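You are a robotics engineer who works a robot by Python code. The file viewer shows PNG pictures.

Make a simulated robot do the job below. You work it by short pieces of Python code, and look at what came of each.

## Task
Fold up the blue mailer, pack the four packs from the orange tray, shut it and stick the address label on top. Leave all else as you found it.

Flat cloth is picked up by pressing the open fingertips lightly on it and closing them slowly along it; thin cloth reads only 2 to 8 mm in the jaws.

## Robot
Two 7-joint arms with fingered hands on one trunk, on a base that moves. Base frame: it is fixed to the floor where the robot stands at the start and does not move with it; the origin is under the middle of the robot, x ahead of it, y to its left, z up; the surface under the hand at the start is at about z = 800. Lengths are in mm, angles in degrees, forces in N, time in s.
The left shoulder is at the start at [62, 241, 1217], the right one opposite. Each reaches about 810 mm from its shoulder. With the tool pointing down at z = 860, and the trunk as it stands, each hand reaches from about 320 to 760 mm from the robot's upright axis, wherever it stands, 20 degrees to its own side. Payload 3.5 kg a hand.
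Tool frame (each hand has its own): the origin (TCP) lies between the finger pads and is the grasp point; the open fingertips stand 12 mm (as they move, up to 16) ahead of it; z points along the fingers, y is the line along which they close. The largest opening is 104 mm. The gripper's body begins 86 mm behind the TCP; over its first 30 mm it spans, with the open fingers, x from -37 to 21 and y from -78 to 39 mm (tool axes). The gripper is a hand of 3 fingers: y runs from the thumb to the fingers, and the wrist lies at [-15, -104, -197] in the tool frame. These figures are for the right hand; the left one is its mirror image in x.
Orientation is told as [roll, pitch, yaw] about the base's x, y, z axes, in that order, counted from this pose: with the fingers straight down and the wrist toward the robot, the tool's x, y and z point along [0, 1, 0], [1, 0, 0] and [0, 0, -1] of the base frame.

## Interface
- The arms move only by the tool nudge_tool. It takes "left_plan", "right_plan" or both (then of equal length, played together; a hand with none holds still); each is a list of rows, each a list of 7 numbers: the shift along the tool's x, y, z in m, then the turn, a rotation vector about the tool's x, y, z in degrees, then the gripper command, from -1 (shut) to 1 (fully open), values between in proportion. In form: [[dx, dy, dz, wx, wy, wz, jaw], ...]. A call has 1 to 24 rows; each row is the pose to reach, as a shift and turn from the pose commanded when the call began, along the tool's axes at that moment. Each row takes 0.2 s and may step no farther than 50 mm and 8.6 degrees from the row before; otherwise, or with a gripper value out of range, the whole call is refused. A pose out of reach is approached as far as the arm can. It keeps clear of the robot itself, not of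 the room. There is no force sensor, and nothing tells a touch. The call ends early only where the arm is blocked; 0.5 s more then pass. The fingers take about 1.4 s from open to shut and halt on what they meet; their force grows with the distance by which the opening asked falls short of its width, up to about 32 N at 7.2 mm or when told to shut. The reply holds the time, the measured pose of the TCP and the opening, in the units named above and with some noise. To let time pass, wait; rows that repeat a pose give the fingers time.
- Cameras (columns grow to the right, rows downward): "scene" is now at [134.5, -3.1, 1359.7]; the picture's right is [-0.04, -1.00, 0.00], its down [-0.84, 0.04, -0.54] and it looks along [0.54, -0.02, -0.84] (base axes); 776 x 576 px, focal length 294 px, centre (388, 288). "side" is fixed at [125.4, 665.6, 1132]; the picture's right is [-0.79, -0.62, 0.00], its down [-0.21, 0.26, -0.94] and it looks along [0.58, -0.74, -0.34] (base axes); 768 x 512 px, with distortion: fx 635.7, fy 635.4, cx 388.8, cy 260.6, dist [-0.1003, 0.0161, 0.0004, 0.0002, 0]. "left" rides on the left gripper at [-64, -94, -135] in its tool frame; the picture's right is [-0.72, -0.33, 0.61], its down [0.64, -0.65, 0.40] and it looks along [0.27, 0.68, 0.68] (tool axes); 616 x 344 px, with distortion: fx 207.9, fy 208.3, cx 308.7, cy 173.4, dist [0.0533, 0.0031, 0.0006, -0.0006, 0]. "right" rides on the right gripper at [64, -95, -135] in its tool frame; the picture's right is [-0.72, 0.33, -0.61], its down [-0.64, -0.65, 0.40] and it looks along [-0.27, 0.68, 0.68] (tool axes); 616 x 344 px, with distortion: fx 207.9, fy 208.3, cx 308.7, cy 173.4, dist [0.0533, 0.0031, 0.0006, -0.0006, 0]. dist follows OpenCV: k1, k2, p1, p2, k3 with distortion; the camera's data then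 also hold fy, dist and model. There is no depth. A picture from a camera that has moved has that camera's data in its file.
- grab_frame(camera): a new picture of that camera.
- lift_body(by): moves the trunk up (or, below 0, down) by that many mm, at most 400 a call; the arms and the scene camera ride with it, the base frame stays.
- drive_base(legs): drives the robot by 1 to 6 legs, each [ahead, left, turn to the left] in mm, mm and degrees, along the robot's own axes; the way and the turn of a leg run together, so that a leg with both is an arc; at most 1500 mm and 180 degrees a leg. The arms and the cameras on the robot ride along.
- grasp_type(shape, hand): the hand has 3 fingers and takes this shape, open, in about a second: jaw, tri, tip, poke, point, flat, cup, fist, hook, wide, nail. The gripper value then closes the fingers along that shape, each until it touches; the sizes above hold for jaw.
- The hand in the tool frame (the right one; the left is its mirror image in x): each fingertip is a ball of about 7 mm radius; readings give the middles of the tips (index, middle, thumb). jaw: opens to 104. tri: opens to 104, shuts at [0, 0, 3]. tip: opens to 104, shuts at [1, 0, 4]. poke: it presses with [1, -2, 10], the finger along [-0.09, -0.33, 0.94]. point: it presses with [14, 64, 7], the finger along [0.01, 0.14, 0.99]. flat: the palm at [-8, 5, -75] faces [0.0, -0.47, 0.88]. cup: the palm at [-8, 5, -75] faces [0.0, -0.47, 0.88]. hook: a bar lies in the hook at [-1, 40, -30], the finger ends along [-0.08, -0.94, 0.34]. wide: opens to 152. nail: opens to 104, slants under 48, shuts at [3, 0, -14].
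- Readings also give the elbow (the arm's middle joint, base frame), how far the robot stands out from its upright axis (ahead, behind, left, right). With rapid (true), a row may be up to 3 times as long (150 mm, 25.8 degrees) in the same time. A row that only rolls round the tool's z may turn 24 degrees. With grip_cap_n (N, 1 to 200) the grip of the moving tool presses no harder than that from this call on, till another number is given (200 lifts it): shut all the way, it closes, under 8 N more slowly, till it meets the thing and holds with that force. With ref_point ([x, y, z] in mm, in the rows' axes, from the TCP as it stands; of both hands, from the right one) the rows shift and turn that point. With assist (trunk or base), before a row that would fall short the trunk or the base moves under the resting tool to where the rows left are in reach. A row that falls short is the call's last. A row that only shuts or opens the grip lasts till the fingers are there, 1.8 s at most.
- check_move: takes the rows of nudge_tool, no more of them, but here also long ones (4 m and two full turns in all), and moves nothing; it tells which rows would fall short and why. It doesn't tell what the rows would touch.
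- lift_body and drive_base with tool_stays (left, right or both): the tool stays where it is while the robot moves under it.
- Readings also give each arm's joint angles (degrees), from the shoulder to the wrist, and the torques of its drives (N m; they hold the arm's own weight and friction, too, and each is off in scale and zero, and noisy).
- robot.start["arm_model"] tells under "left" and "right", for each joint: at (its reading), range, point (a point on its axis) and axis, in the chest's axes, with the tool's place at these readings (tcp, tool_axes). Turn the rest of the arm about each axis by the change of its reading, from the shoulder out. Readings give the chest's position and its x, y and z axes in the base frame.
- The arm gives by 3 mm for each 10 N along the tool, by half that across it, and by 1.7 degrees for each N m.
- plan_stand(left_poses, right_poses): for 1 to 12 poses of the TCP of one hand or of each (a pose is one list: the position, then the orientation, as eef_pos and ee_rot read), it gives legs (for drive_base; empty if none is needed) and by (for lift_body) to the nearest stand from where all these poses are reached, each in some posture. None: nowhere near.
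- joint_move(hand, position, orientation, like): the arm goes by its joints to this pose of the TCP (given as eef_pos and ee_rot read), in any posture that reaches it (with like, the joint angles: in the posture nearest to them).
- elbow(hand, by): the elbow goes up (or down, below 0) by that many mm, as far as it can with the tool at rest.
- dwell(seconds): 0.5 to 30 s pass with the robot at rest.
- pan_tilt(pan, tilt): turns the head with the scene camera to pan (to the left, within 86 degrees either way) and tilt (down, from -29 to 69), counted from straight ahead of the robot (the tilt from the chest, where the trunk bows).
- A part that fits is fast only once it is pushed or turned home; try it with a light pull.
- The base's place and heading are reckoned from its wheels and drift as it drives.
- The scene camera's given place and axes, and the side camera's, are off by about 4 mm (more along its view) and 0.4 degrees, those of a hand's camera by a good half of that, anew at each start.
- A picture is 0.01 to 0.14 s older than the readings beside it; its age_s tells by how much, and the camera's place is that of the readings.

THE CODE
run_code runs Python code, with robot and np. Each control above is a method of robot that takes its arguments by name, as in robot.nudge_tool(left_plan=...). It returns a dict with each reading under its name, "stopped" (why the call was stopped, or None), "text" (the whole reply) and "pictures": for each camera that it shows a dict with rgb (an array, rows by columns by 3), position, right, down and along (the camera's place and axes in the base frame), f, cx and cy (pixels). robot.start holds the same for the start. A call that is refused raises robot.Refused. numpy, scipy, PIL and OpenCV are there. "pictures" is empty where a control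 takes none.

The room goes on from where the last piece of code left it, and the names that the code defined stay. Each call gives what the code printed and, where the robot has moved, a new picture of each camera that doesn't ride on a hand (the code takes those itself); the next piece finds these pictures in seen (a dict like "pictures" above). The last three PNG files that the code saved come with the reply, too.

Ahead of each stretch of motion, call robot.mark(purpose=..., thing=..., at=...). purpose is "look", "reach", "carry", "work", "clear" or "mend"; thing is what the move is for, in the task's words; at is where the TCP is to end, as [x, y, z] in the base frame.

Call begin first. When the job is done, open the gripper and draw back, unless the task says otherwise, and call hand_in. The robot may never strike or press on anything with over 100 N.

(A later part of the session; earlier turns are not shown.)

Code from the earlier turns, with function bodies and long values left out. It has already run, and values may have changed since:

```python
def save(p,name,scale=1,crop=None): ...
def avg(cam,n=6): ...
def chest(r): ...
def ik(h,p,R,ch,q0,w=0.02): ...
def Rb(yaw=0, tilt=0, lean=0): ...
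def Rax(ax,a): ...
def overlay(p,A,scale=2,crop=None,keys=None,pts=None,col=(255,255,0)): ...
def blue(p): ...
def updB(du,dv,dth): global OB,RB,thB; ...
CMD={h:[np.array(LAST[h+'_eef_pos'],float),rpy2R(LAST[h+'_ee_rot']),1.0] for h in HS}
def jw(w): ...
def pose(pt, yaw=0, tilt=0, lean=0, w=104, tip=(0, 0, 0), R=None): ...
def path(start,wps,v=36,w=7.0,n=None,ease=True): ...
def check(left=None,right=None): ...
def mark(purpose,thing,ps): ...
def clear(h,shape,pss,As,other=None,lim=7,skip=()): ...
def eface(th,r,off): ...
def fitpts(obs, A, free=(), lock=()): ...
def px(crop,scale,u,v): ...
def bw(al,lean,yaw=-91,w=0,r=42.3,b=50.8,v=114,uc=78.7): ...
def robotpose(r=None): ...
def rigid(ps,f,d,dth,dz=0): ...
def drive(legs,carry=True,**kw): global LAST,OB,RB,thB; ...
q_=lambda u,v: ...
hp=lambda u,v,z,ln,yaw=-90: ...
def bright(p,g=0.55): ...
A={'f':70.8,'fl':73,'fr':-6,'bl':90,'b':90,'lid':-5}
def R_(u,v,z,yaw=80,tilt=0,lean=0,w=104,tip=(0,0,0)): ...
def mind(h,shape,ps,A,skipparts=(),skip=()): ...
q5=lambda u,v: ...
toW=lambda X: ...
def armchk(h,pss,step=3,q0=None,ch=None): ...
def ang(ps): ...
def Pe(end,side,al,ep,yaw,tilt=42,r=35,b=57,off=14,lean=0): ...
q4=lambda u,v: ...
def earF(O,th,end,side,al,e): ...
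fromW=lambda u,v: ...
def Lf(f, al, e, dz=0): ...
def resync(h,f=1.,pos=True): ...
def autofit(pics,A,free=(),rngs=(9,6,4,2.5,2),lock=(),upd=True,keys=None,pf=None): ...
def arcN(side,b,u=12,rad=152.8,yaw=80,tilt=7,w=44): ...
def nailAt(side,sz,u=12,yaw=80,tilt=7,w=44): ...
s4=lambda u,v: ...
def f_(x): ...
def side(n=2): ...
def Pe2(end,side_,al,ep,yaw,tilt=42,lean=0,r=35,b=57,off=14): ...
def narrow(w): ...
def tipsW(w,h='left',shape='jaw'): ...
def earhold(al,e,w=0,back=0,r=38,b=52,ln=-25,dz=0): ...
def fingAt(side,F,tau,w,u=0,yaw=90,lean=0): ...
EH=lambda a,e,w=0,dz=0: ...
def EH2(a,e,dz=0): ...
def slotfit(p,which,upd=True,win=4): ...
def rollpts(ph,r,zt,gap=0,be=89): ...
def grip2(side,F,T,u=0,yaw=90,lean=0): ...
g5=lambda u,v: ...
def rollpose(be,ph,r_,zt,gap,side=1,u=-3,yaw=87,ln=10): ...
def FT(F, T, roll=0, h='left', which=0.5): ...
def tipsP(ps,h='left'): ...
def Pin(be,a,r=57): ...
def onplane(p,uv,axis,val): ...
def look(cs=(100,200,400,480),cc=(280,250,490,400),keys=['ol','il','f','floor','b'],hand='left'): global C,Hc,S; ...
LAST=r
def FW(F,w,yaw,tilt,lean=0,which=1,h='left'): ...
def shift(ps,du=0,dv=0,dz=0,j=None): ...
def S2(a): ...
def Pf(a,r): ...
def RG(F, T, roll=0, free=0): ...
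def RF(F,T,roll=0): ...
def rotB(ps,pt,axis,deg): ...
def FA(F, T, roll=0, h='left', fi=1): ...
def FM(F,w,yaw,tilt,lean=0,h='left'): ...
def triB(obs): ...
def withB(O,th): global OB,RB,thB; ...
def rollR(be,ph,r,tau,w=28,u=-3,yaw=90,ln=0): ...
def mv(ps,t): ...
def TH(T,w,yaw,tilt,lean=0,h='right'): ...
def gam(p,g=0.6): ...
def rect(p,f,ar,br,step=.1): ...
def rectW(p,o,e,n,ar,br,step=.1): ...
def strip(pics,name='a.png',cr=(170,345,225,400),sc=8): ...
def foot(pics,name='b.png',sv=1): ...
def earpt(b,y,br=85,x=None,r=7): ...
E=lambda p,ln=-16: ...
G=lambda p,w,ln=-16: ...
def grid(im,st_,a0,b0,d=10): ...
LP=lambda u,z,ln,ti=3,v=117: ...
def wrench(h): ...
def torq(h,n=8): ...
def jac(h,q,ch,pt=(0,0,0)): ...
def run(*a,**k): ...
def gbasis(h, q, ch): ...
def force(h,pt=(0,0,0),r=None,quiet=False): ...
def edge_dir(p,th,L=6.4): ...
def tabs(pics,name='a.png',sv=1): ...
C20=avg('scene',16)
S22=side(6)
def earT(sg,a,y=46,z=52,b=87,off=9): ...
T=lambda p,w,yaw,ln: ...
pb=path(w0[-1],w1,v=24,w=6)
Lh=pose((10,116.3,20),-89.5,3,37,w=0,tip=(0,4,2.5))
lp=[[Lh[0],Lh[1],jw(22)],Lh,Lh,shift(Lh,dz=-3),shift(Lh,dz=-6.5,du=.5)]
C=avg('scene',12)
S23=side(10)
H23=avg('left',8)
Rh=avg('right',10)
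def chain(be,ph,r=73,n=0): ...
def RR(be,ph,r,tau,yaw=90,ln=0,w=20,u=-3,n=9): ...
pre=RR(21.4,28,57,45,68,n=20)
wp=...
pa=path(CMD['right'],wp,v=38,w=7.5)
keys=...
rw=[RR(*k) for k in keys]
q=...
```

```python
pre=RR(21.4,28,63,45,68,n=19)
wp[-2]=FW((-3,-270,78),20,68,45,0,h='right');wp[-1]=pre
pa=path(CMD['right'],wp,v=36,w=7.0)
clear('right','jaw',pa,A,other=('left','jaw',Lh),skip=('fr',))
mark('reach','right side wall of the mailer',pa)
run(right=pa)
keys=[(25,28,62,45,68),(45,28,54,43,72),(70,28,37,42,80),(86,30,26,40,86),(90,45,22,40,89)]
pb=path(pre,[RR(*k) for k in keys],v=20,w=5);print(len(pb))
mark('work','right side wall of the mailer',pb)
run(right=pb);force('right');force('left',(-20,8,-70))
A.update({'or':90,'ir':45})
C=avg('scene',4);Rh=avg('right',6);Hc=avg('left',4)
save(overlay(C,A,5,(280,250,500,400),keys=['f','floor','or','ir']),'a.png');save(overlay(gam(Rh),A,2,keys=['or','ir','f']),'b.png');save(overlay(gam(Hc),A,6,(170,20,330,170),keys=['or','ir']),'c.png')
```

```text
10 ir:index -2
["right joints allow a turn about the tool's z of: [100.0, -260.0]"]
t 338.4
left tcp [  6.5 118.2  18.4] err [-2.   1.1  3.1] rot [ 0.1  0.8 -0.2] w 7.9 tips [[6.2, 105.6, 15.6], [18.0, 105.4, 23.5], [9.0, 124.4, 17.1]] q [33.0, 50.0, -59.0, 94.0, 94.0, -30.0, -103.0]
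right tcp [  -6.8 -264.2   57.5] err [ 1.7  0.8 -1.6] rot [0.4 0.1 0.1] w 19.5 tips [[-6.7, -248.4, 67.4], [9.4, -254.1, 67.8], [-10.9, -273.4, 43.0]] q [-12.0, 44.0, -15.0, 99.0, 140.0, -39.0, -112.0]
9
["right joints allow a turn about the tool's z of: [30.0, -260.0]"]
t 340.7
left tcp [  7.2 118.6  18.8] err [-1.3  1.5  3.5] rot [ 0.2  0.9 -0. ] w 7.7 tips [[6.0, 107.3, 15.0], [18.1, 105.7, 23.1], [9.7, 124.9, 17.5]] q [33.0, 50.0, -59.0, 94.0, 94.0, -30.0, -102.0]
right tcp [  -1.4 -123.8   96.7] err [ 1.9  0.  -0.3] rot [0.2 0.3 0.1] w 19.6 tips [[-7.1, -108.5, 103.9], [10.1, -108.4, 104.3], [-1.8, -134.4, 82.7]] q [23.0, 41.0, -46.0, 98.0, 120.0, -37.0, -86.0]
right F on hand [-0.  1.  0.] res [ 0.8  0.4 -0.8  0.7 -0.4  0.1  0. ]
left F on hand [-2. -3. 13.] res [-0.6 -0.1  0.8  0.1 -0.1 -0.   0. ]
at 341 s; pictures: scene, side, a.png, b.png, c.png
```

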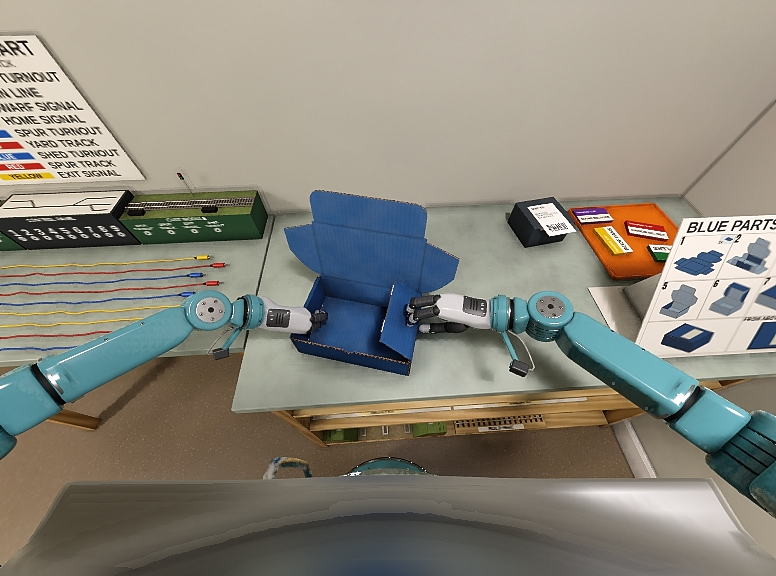

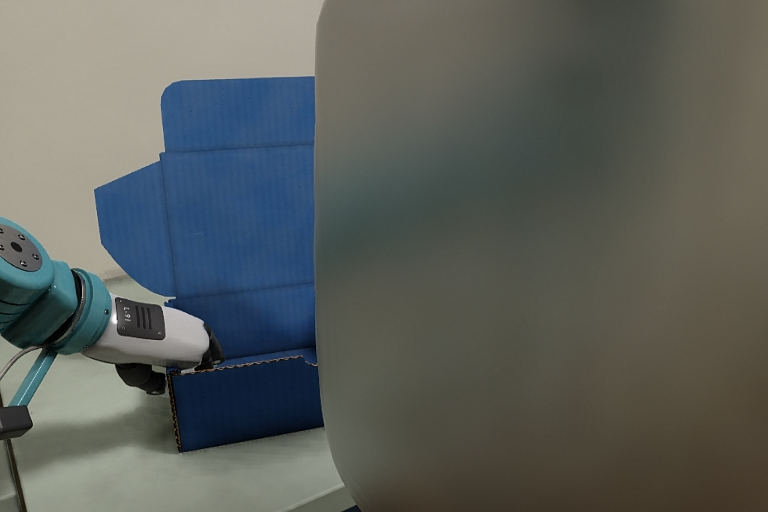

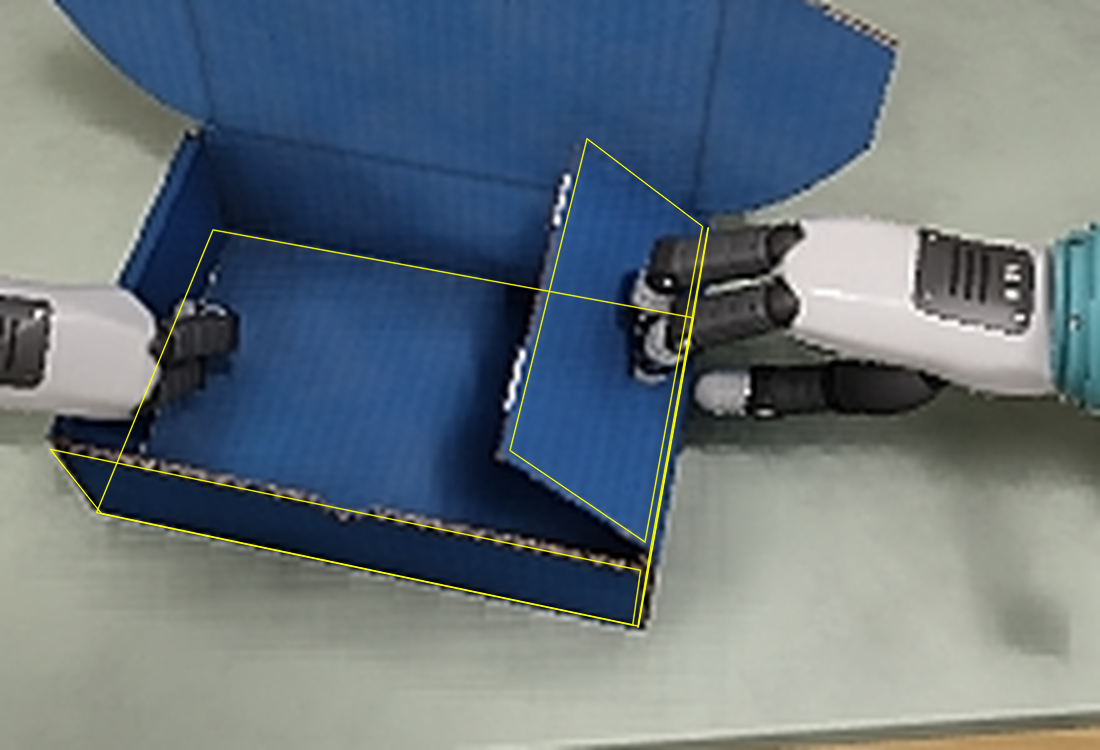

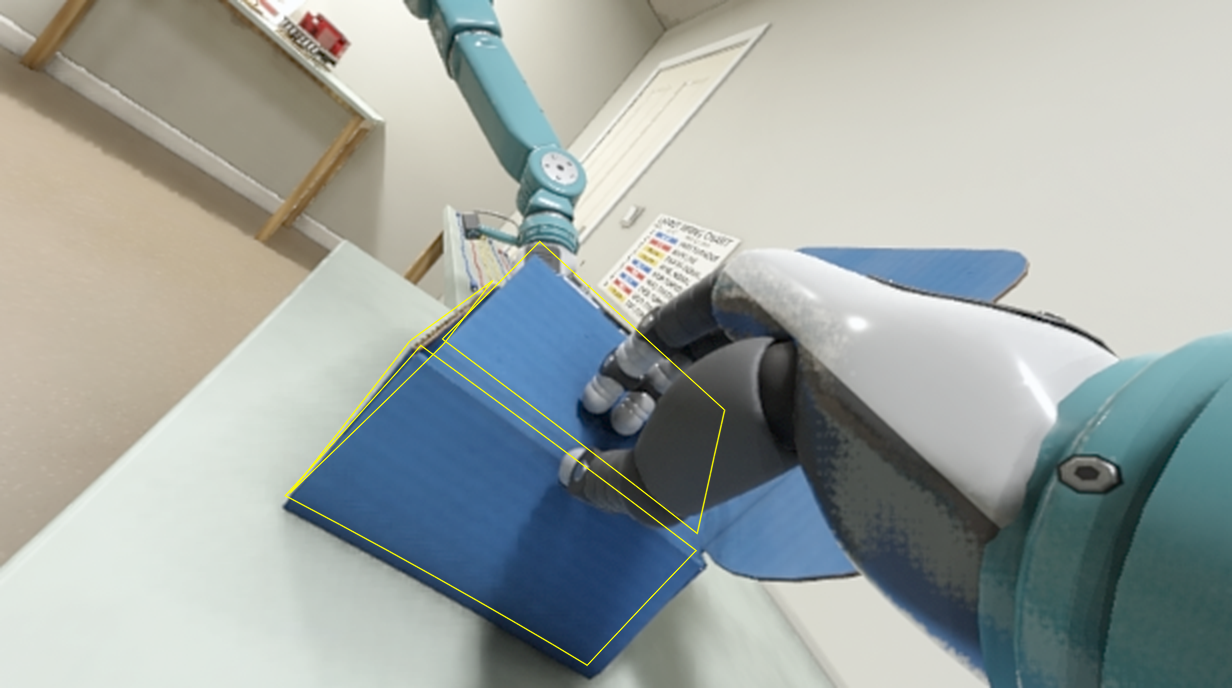

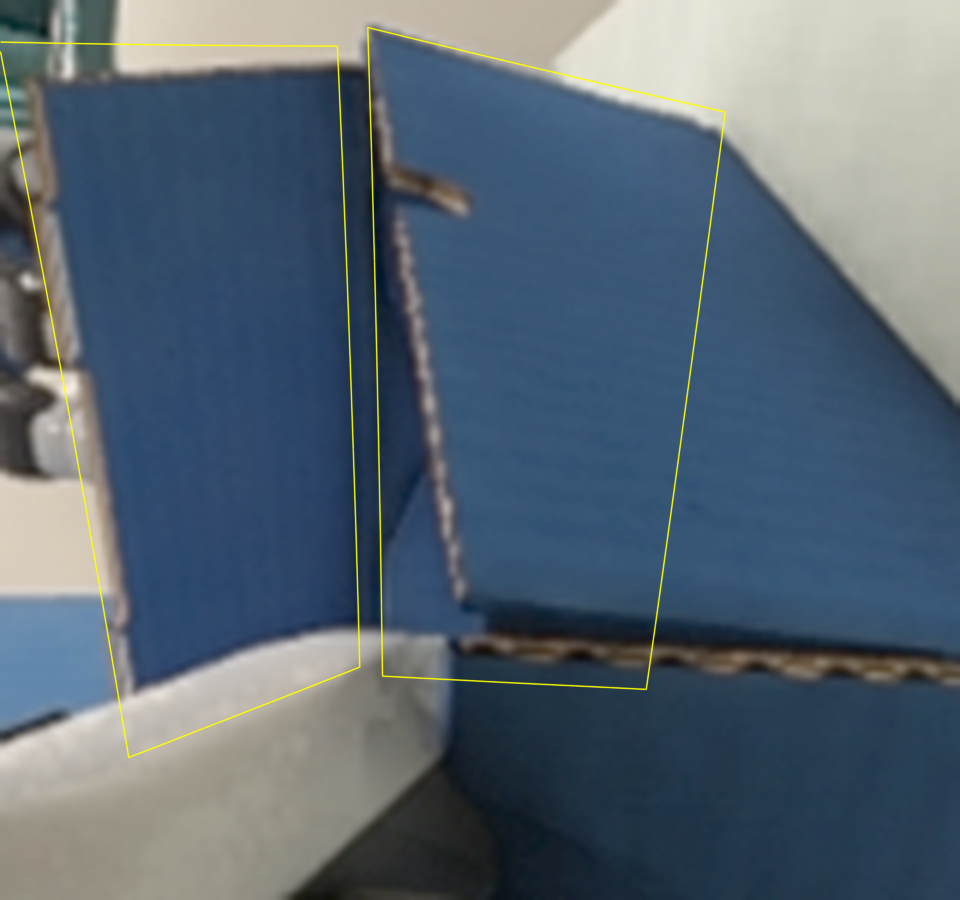

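```python
updB(0,-2.3,0)
keys=[(90,62,20,40,90),(90,90,18,35,90),(90,120,18.5,21,90),(90,138,22,11,90,4)]
pb=path(CMD['right'],[RR(*k) for k in keys],v=8,w=5);print(len(pb))
run(right=pb);force('right');force('left',(-20,8,-70))
A.update({'or':90,'ir':135})
C=avg('scene',4);Rh=avg('right',6);Hc=avg('left',4)
save(overlay(C,A,7,(350,280,470,390),keys=['f','floor','or','ir']),'a.png');save(overlay(gam(Rh),A,4,(130,100,400,344),keys=['or','ir','f']),'b.png')
```

```text
B [544.7 280.5   0. ] -32.41
8
["right joints allow a turn about the tool's z of: [120.0, -190.0]"]
t 342.9
left tcp [  7.7 121.   19.2] err [-0.8  1.6  3.9] rot [-0.   0.7  0.2] w 7.4 tips [[4.2, 110.4, 13.3], [18.7, 108.2, 23.6], [10.2, 127.3, 17.8]] q [33.0, 50.0, -59.0, 94.0, 94.0, -30.0, -102.0]
right tcp [  -2.7 -109.4   71.8] err [0.3 0.2 2.6] rot [0.2 0.3 0.2] w 20.7 tips [[-9.5, -91.5, 71.0], [8.5, -92.0, 71.7], [-0.8, -128.4, 64.4]] q [45.0, 40.0, -70.0, 106.0, 68.0, -40.0, -28.0]
right F on hand [ 0. -1.  7.] res [ 0.3 -0.2 -0.1  0.1 -0.1 -0.2  0. ]
left F on hand [ 2. -4. 11.] res [-0.3 -0.2  0.6  0.  -0.1 -0.1  0.1]
at 343 s; pictures: scene, side, a.png, b.png
```

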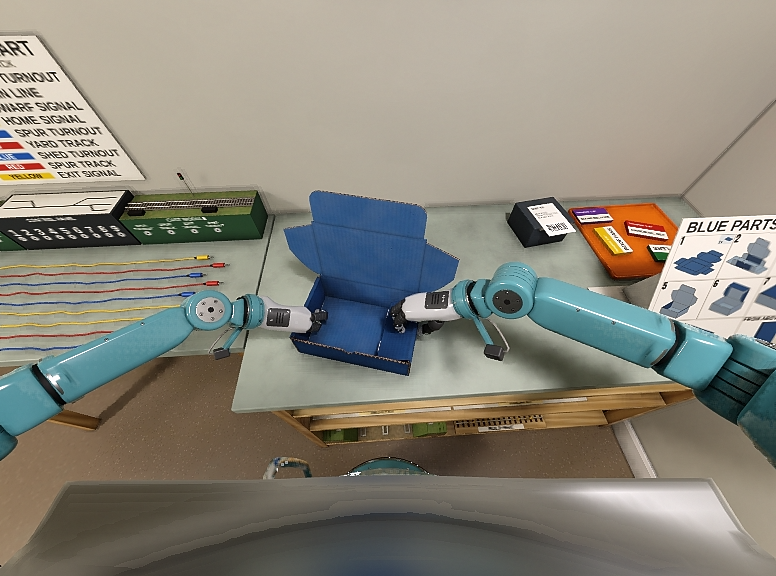

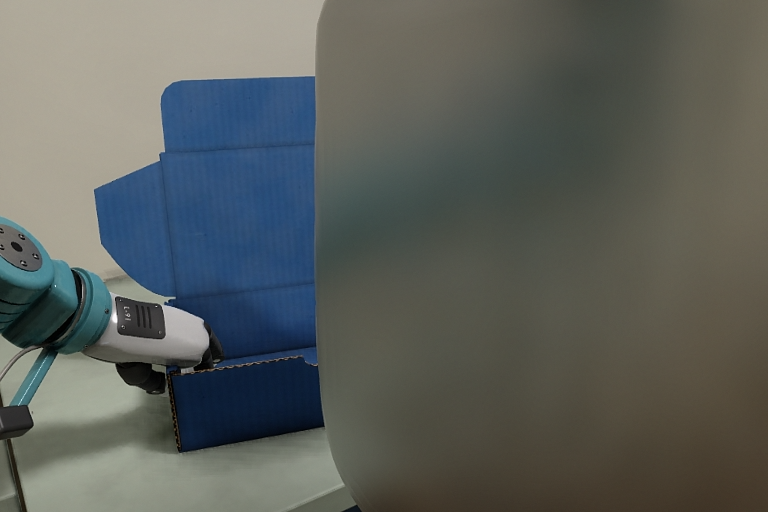

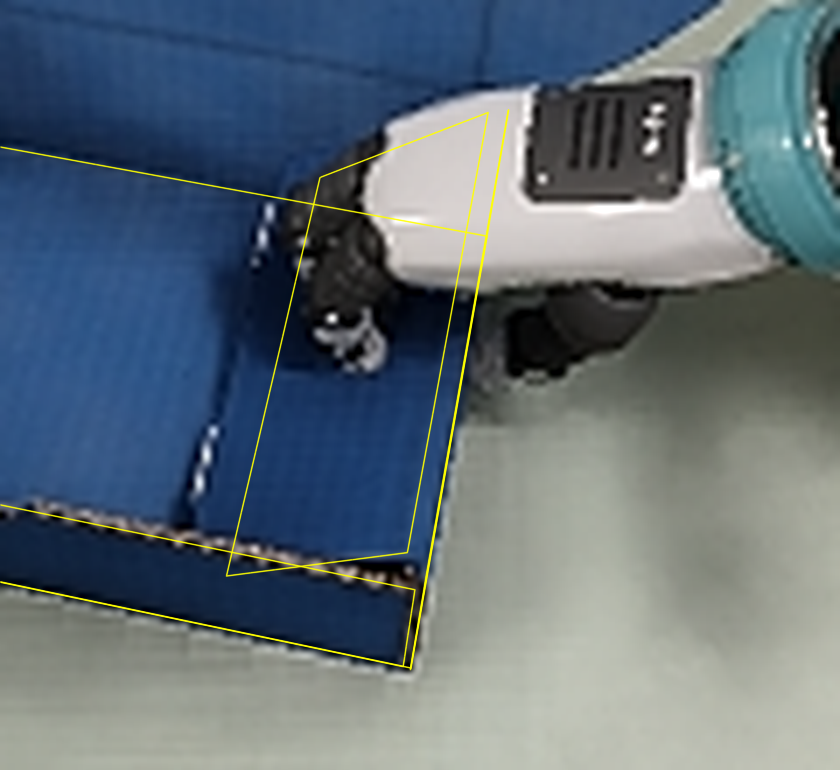

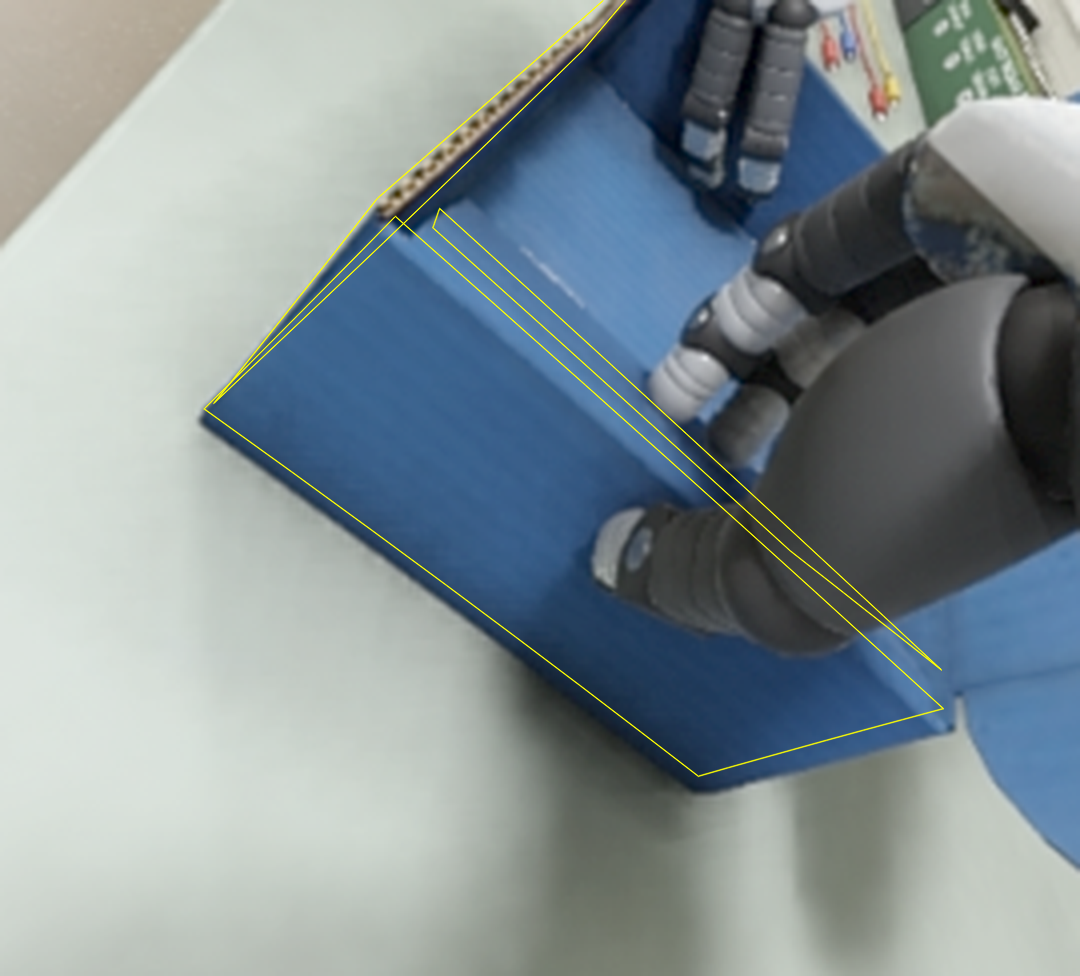

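```python
RP=lambda u,v,z,ti,ln,w=20:pose((u,v,z),90,ti,-ln,w=w) if False else pose((u,v,z),w=w,R=Rax([0,1,0],-ln)@Rb(90,ti,0))
wp=[RP(-2,-110,57,6,13),RP(2,-110.5,44,4,23),RP(7,-112,34,3,32),RP(10,-118,29,3,36),RP(11,-123.5,28,3,37)]
pb=path(CMD['right'],wp,v=10,w=5);print(len(pb))
armchk('right',pb,step=3);clear('right','jaw',pb,{**A,'ir':180},skip=('ir','or','br','fr'),lim=8)
run(right=pb);force('right');force('left',(-20,8,-70))
A.update({'or':90,'ir':180})
C=avg('scene',6);Rh=avg('right',6);Hc=avg('left',4)
save(overlay(gam(C,.8),A,7,(350,280,470,390),keys=['f','floor']),'a.png');save(gam(Rh),'b.png',5,(250,60,450,260))
```

```text
9
0 [ 44.  40. -70. 107.  62. -41. -25.] 0.0 0.0 elbowW [-276. -245. 1078.] wristW [-124.  -13. 1043.] board 220
3 [ 39.  38. -69. 112.  37. -45. -16.] 0.0 0.0 elbowW [-291. -235. 1056.] wristW [-159.   11. 1032.] board 231
6 [ 30.  35. -68. 112.  13. -44. -13.] 0.0 0.0 elbowW [-320. -226. 1031.] wristW [-194.   23. 1004.] board 247
8 [ 26.  37. -66. 113.   6. -41. -13.] 0.0 0.0 elbowW [-336. -231. 1027.] wristW [-206.   14.  990.] board 253
["right joints allow a turn about the tool's z of: [60.0, -230.0]"]
t 345.4
left tcp [  7.8 120.   18.9] err [-0.8  0.6  3.6] rot [-0.1  0.5  0.2] w 7.4 tips [[2.6, 108.5, 12.2], [18.8, 107.2, 23.4], [8.9, 126.1, 16.8]] q [33.0, 50.0, -59.0, 94.0, 94.0, -30.0, -102.0]
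right tcp [   8.7 -115.7   30.7] err [-2.3  7.8  2.7] rot [0.8 0.4 0.3] w 19.9 tips [[6.4, -93.1, 24.7], [19.1, -96.2, 34.1], [9.4, -130.9, 27.1]] q [28.0, 37.0, -69.0, 113.0, 5.0, -41.0, -10.0]
right F on hand [-3. 12.  3.] res [ 0.2  0.   0.1 -0.   0.2 -0.  -0. ]
left F on hand [ 4. -6. 11.] res [-0.5 -0.   0.5  0.2 -0.2  0.   0.2]
at 345 s; pictures: scene, side, a.png, b.png
```

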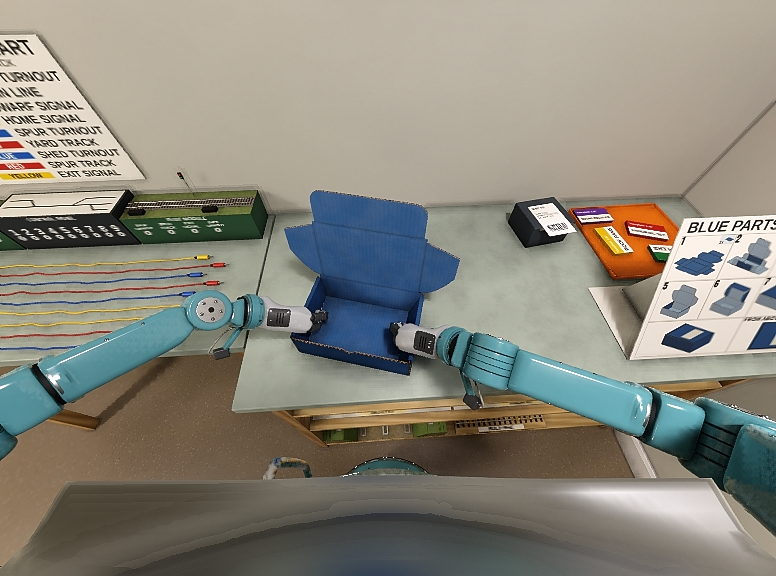

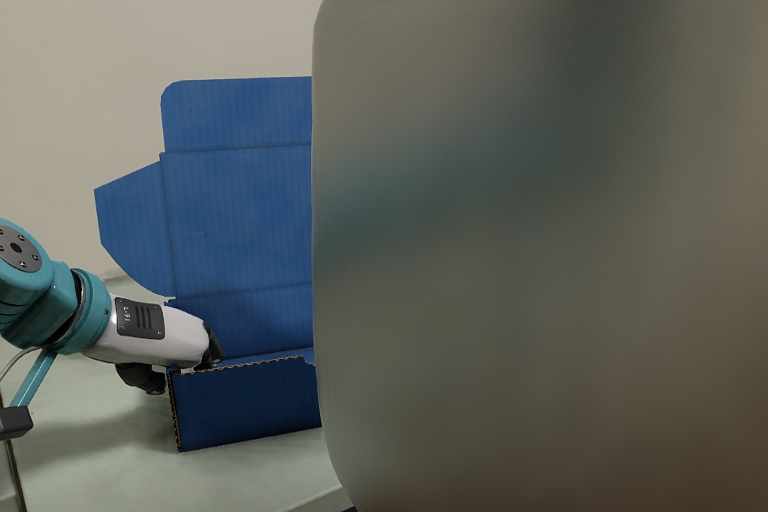

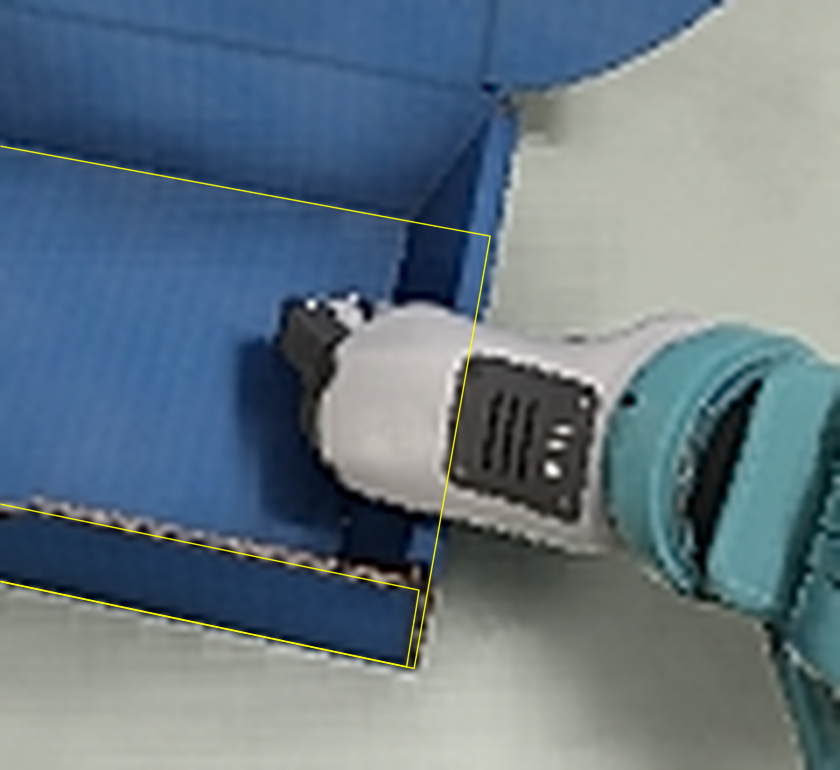

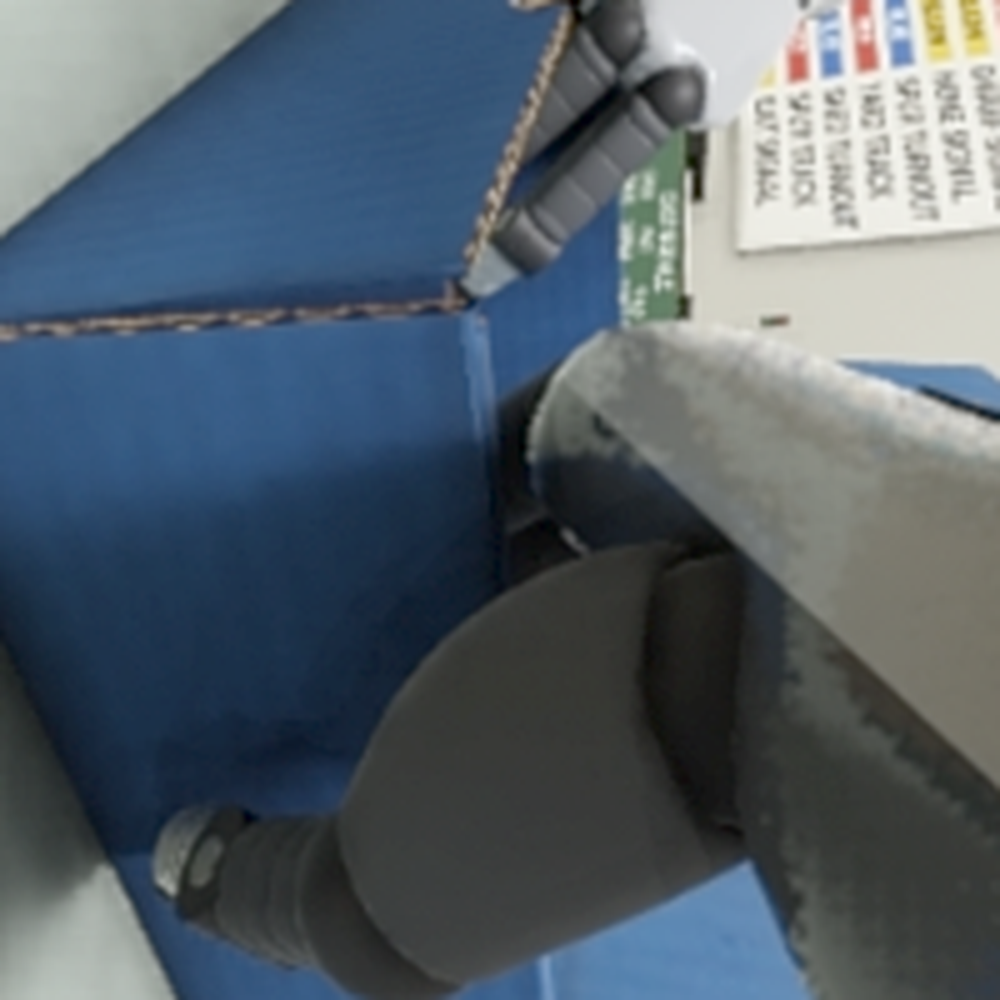

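```python
wp=[RP(11,-123,23,3,37),RP(11,-124,20.5,3,37),RP(11,-127,23,3,37),RP(11,-129,26,3,37)]
run(right=wp);force('right');force('left',(-20,8,-70))
C=avg('scene',6);Rh=avg('right',6)
save(gam(C,.7),'a.png',10,(380,300,440,385));save(gam(Rh),'b.png',10,(310,95,400,200))
```

```text
["right joints allow a turn about the tool's z of: [60.0, -230.0]"]
t 346.8
left tcp [  9.9 116.2  21.9] err [ 1.3 -3.2  6.6] rot [-0.6  0.1  0.1] w 7.3 tips [[2.8, 103.4, 13.9], [21.7, 103.6, 27.3], [8.8, 122.3, 19.1]] q [32.0, 50.0, -59.0, 95.0, 94.0, -29.0, -103.0]
right tcp [  11.2 -119.6   29.8] err [0.2 9.4 3.8] rot [1.1 0.3 0.5] w 21.0 tips [[6.6, -98.9, 23.9], [21.7, -100.9, 34.6], [13.6, -137.8, 26.1]] q [28.0, 37.0, -68.0, 113.0, 5.0, -40.0, -10.0]
right F on hand [ 0. 18.  3.] res [ 0.4 -0.1 -0.2  0.   0.1 -0.1 -0. ]
left F on hand [  4. -14.  13.] res [-0.1 -0.1  0.3 -0.1 -0.2 -0.1  0.3]
at 348 s; pictures: scene, side, a.png, b.png
```

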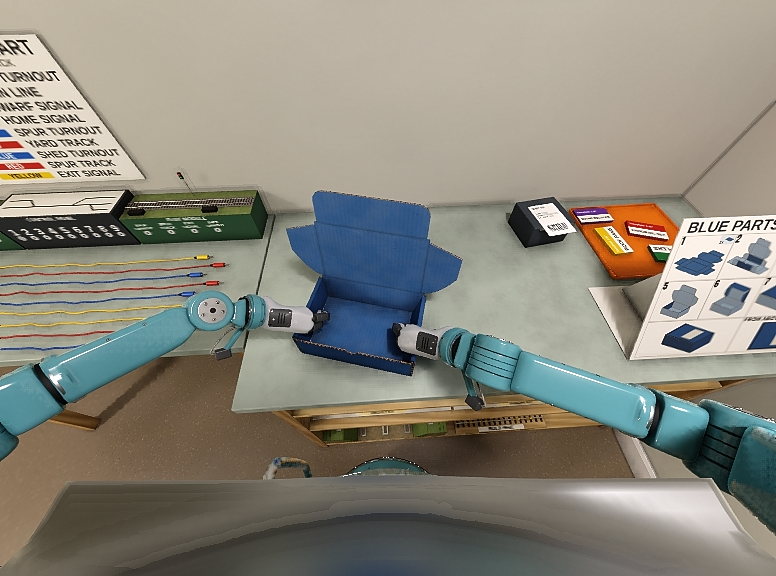

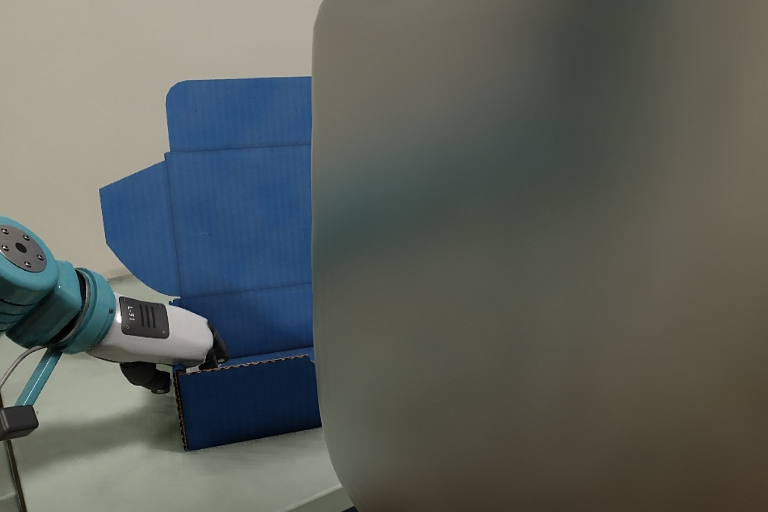

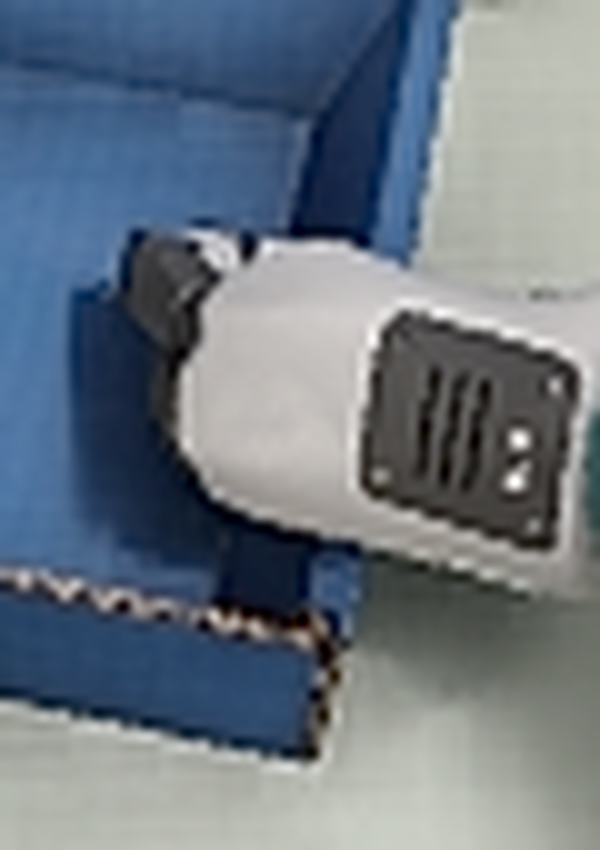

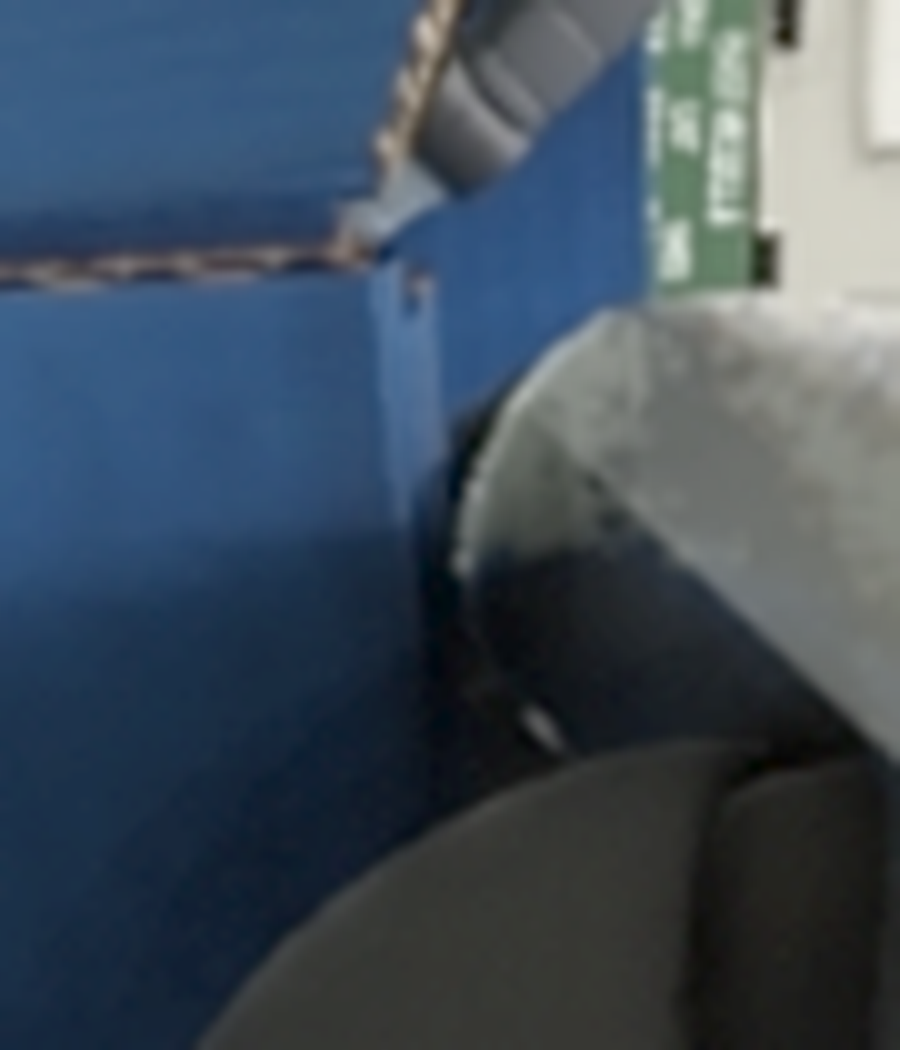

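```python
wp=[RP(11,-128,26,3,37,0),RP(11,-126,26,3,37,0),RP(11,-123,26,3,37,0),RP(11,-121,26,3,37,0),RP(11,-121,26,3,37,0)]
run(right=wp,grip_cap_n=200);force('right');force('left',(-20,8,-70))
C=avg('scene',6);Rh=avg('right',6)
save(gam(C,.7),'a.png',10,(380,300,440,385));save(gam(Rh),'b.png',10,(310,95,400,200))
```

```text
["right joints allow a turn about the tool's z of: [60.0, -230.0]"]
t 349.3
left tcp [  8.8 120.5  19.2] err [0.2 1.1 3.9] rot [-0.   0.4  0.1] w 8.3 tips [[6.1, 108.4, 14.6], [18.1, 107.9, 22.8], [10.2, 124.7, 17.4]] q [33.0, 50.0, -59.0, 94.0, 94.0, -30.0, -103.0]
right tcp [  12.5 -122.3   24.6] err [ 1.5 -1.3 -1.4] rot [-0.2  0.4 -0.3] w 13.8 tips [[9.0, -109.8, 20.6], [23.3, -110.0, 30.9], [12.7, -128.0, 23.8]] q [28.0, 37.0, -69.0, 112.0, 5.0, -41.0, -10.0]
right F on hand [ 1. -2. -2.] res [ 0.6 -0.  -0.4  0.   0.2 -0.1 -0.1]
left F on hand [ 3. -3. 12.] res [-0.4 -0.3  0.9 -0.3 -0.1 -0.3  0.1]
at 349 s; pictures: scene, side, a.png, b.png
```

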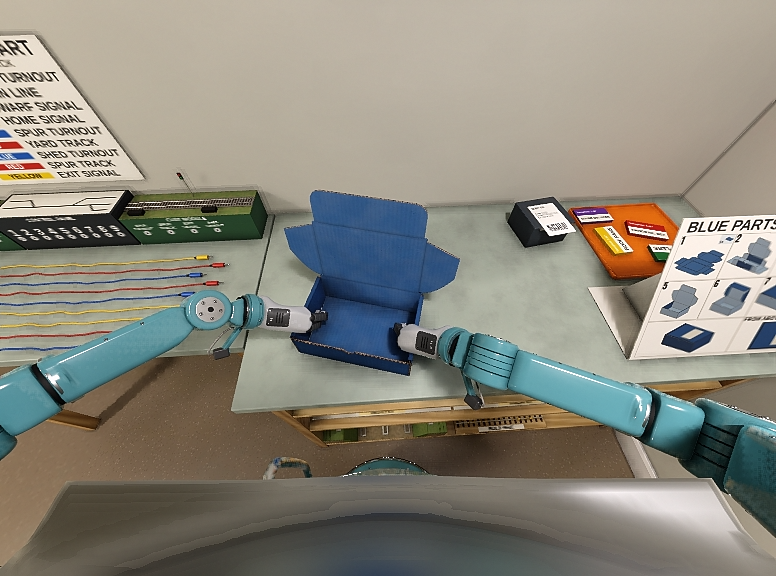

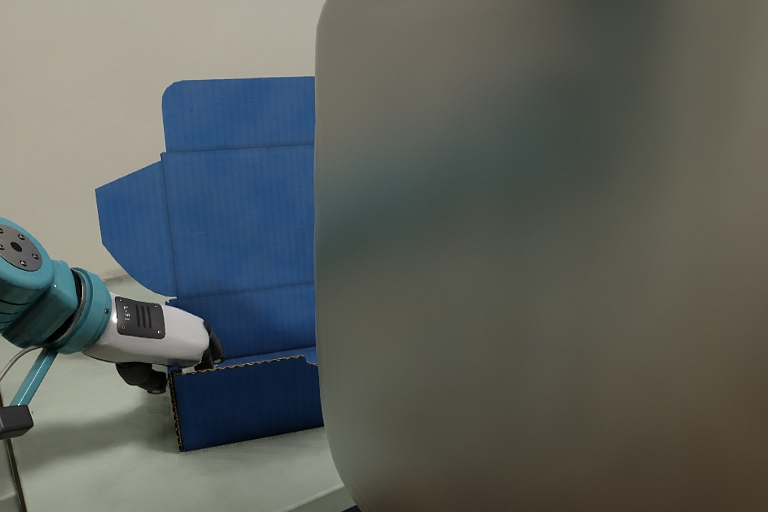

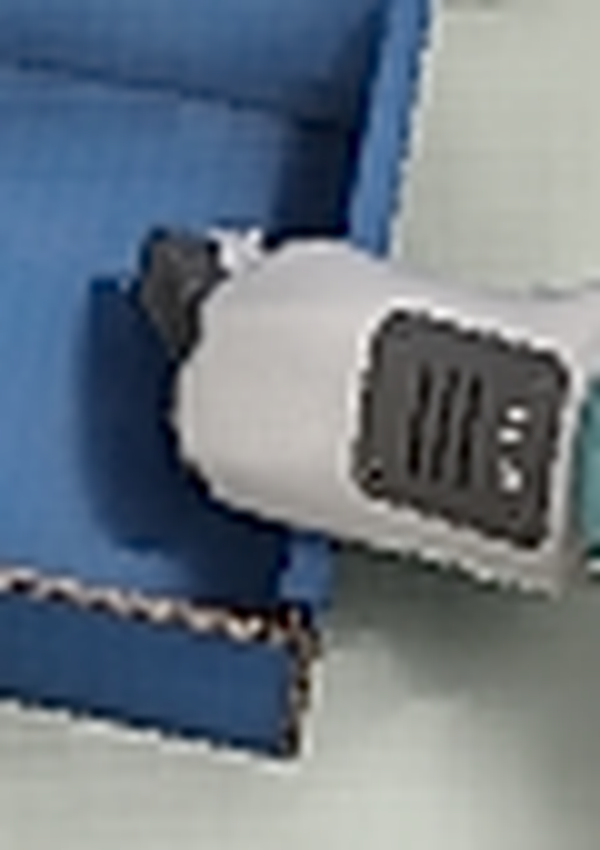

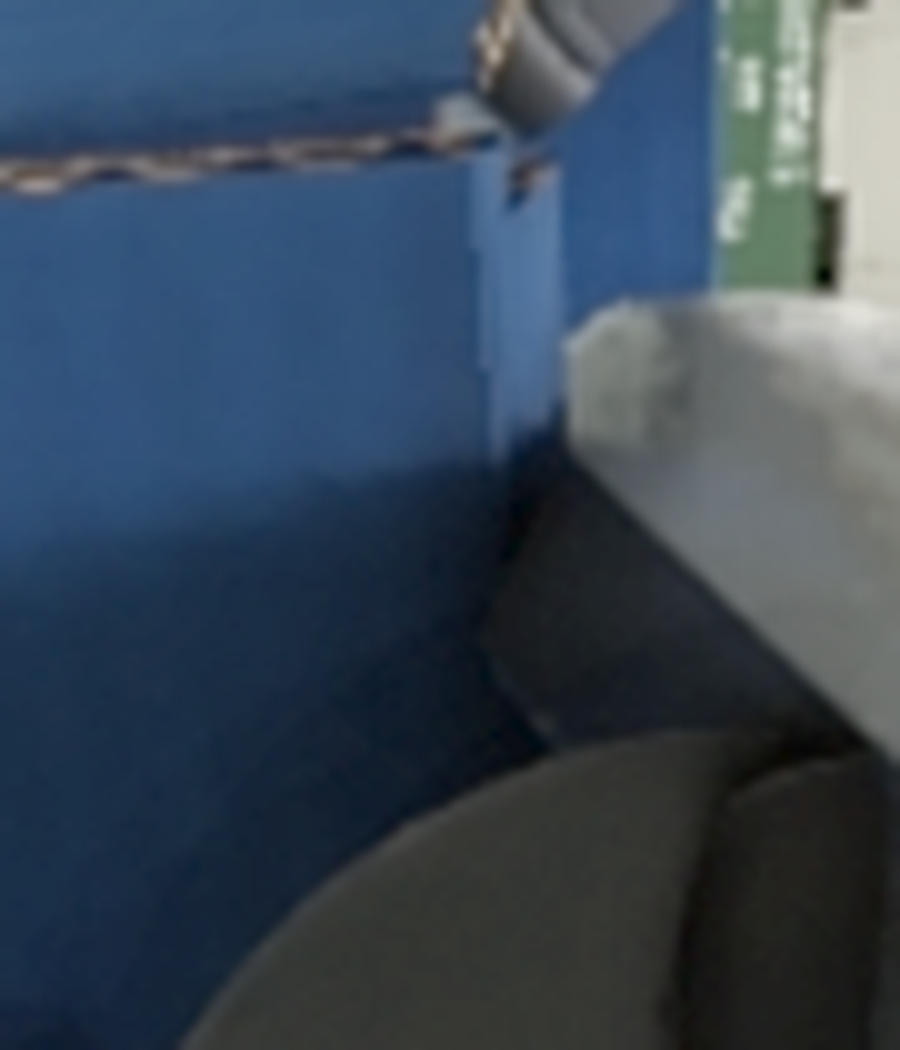

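```python
wp=[RP(11,-120.5,21,3,37,0),RP(11.5,-119,15,3,37.5,0),RP(12,-117.5,9,3,38,0)]
run(right=wp);force('right',(20,8,-70));force('left',(-20,8,-70))
C=avg('scene',6);Rh=avg('right',6);S=side(6)
save(gam(C,.7),'a.png',10,(380,300,440,385));save(gam(Rh),'b.png',10,(310,85,400,190));strip([S22,S23,S],'c.png',cr=(163,357,191,385),sc=16)
```

```text
["right joints allow a turn about the tool's z of: [50.0, -230.0]"]
t 350.3
left tcp [  8.4 120.9  19.3] err [-0.1  1.5  4. ] rot [0.1 0.3 0.2] w 7.6 tips [[5.8, 108.8, 14.7], [17.7, 108.2, 22.9], [8.6, 126.6, 17.4]] q [33.0, 50.0, -59.0, 94.0, 94.0, -30.0, -103.0]
right tcp [  12.6 -119.2   21.3] err [ 0.6 -1.7 12.3] rot [ 0.7  0.7 -0.2] w 13.1 tips [[8.8, -110.2, 17.7], [22.2, -108.3, 27.8], [14.7, -127.7, 21.4]] q [27.0, 36.0, -68.0, 110.0, 3.0, -39.0, -10.0]
right F on hand [  3. -14.  30.] res [ 0.9  0.7 -0.4 -0.8  0.9  0.6  0.4]
left F on hand [7. 0. 8.] res [-0.4 -0.2  0.7 -0.  -0.1 -0.2  0. ]
at 350 s; pictures: scene, side, a.png, b.png, c.png
```

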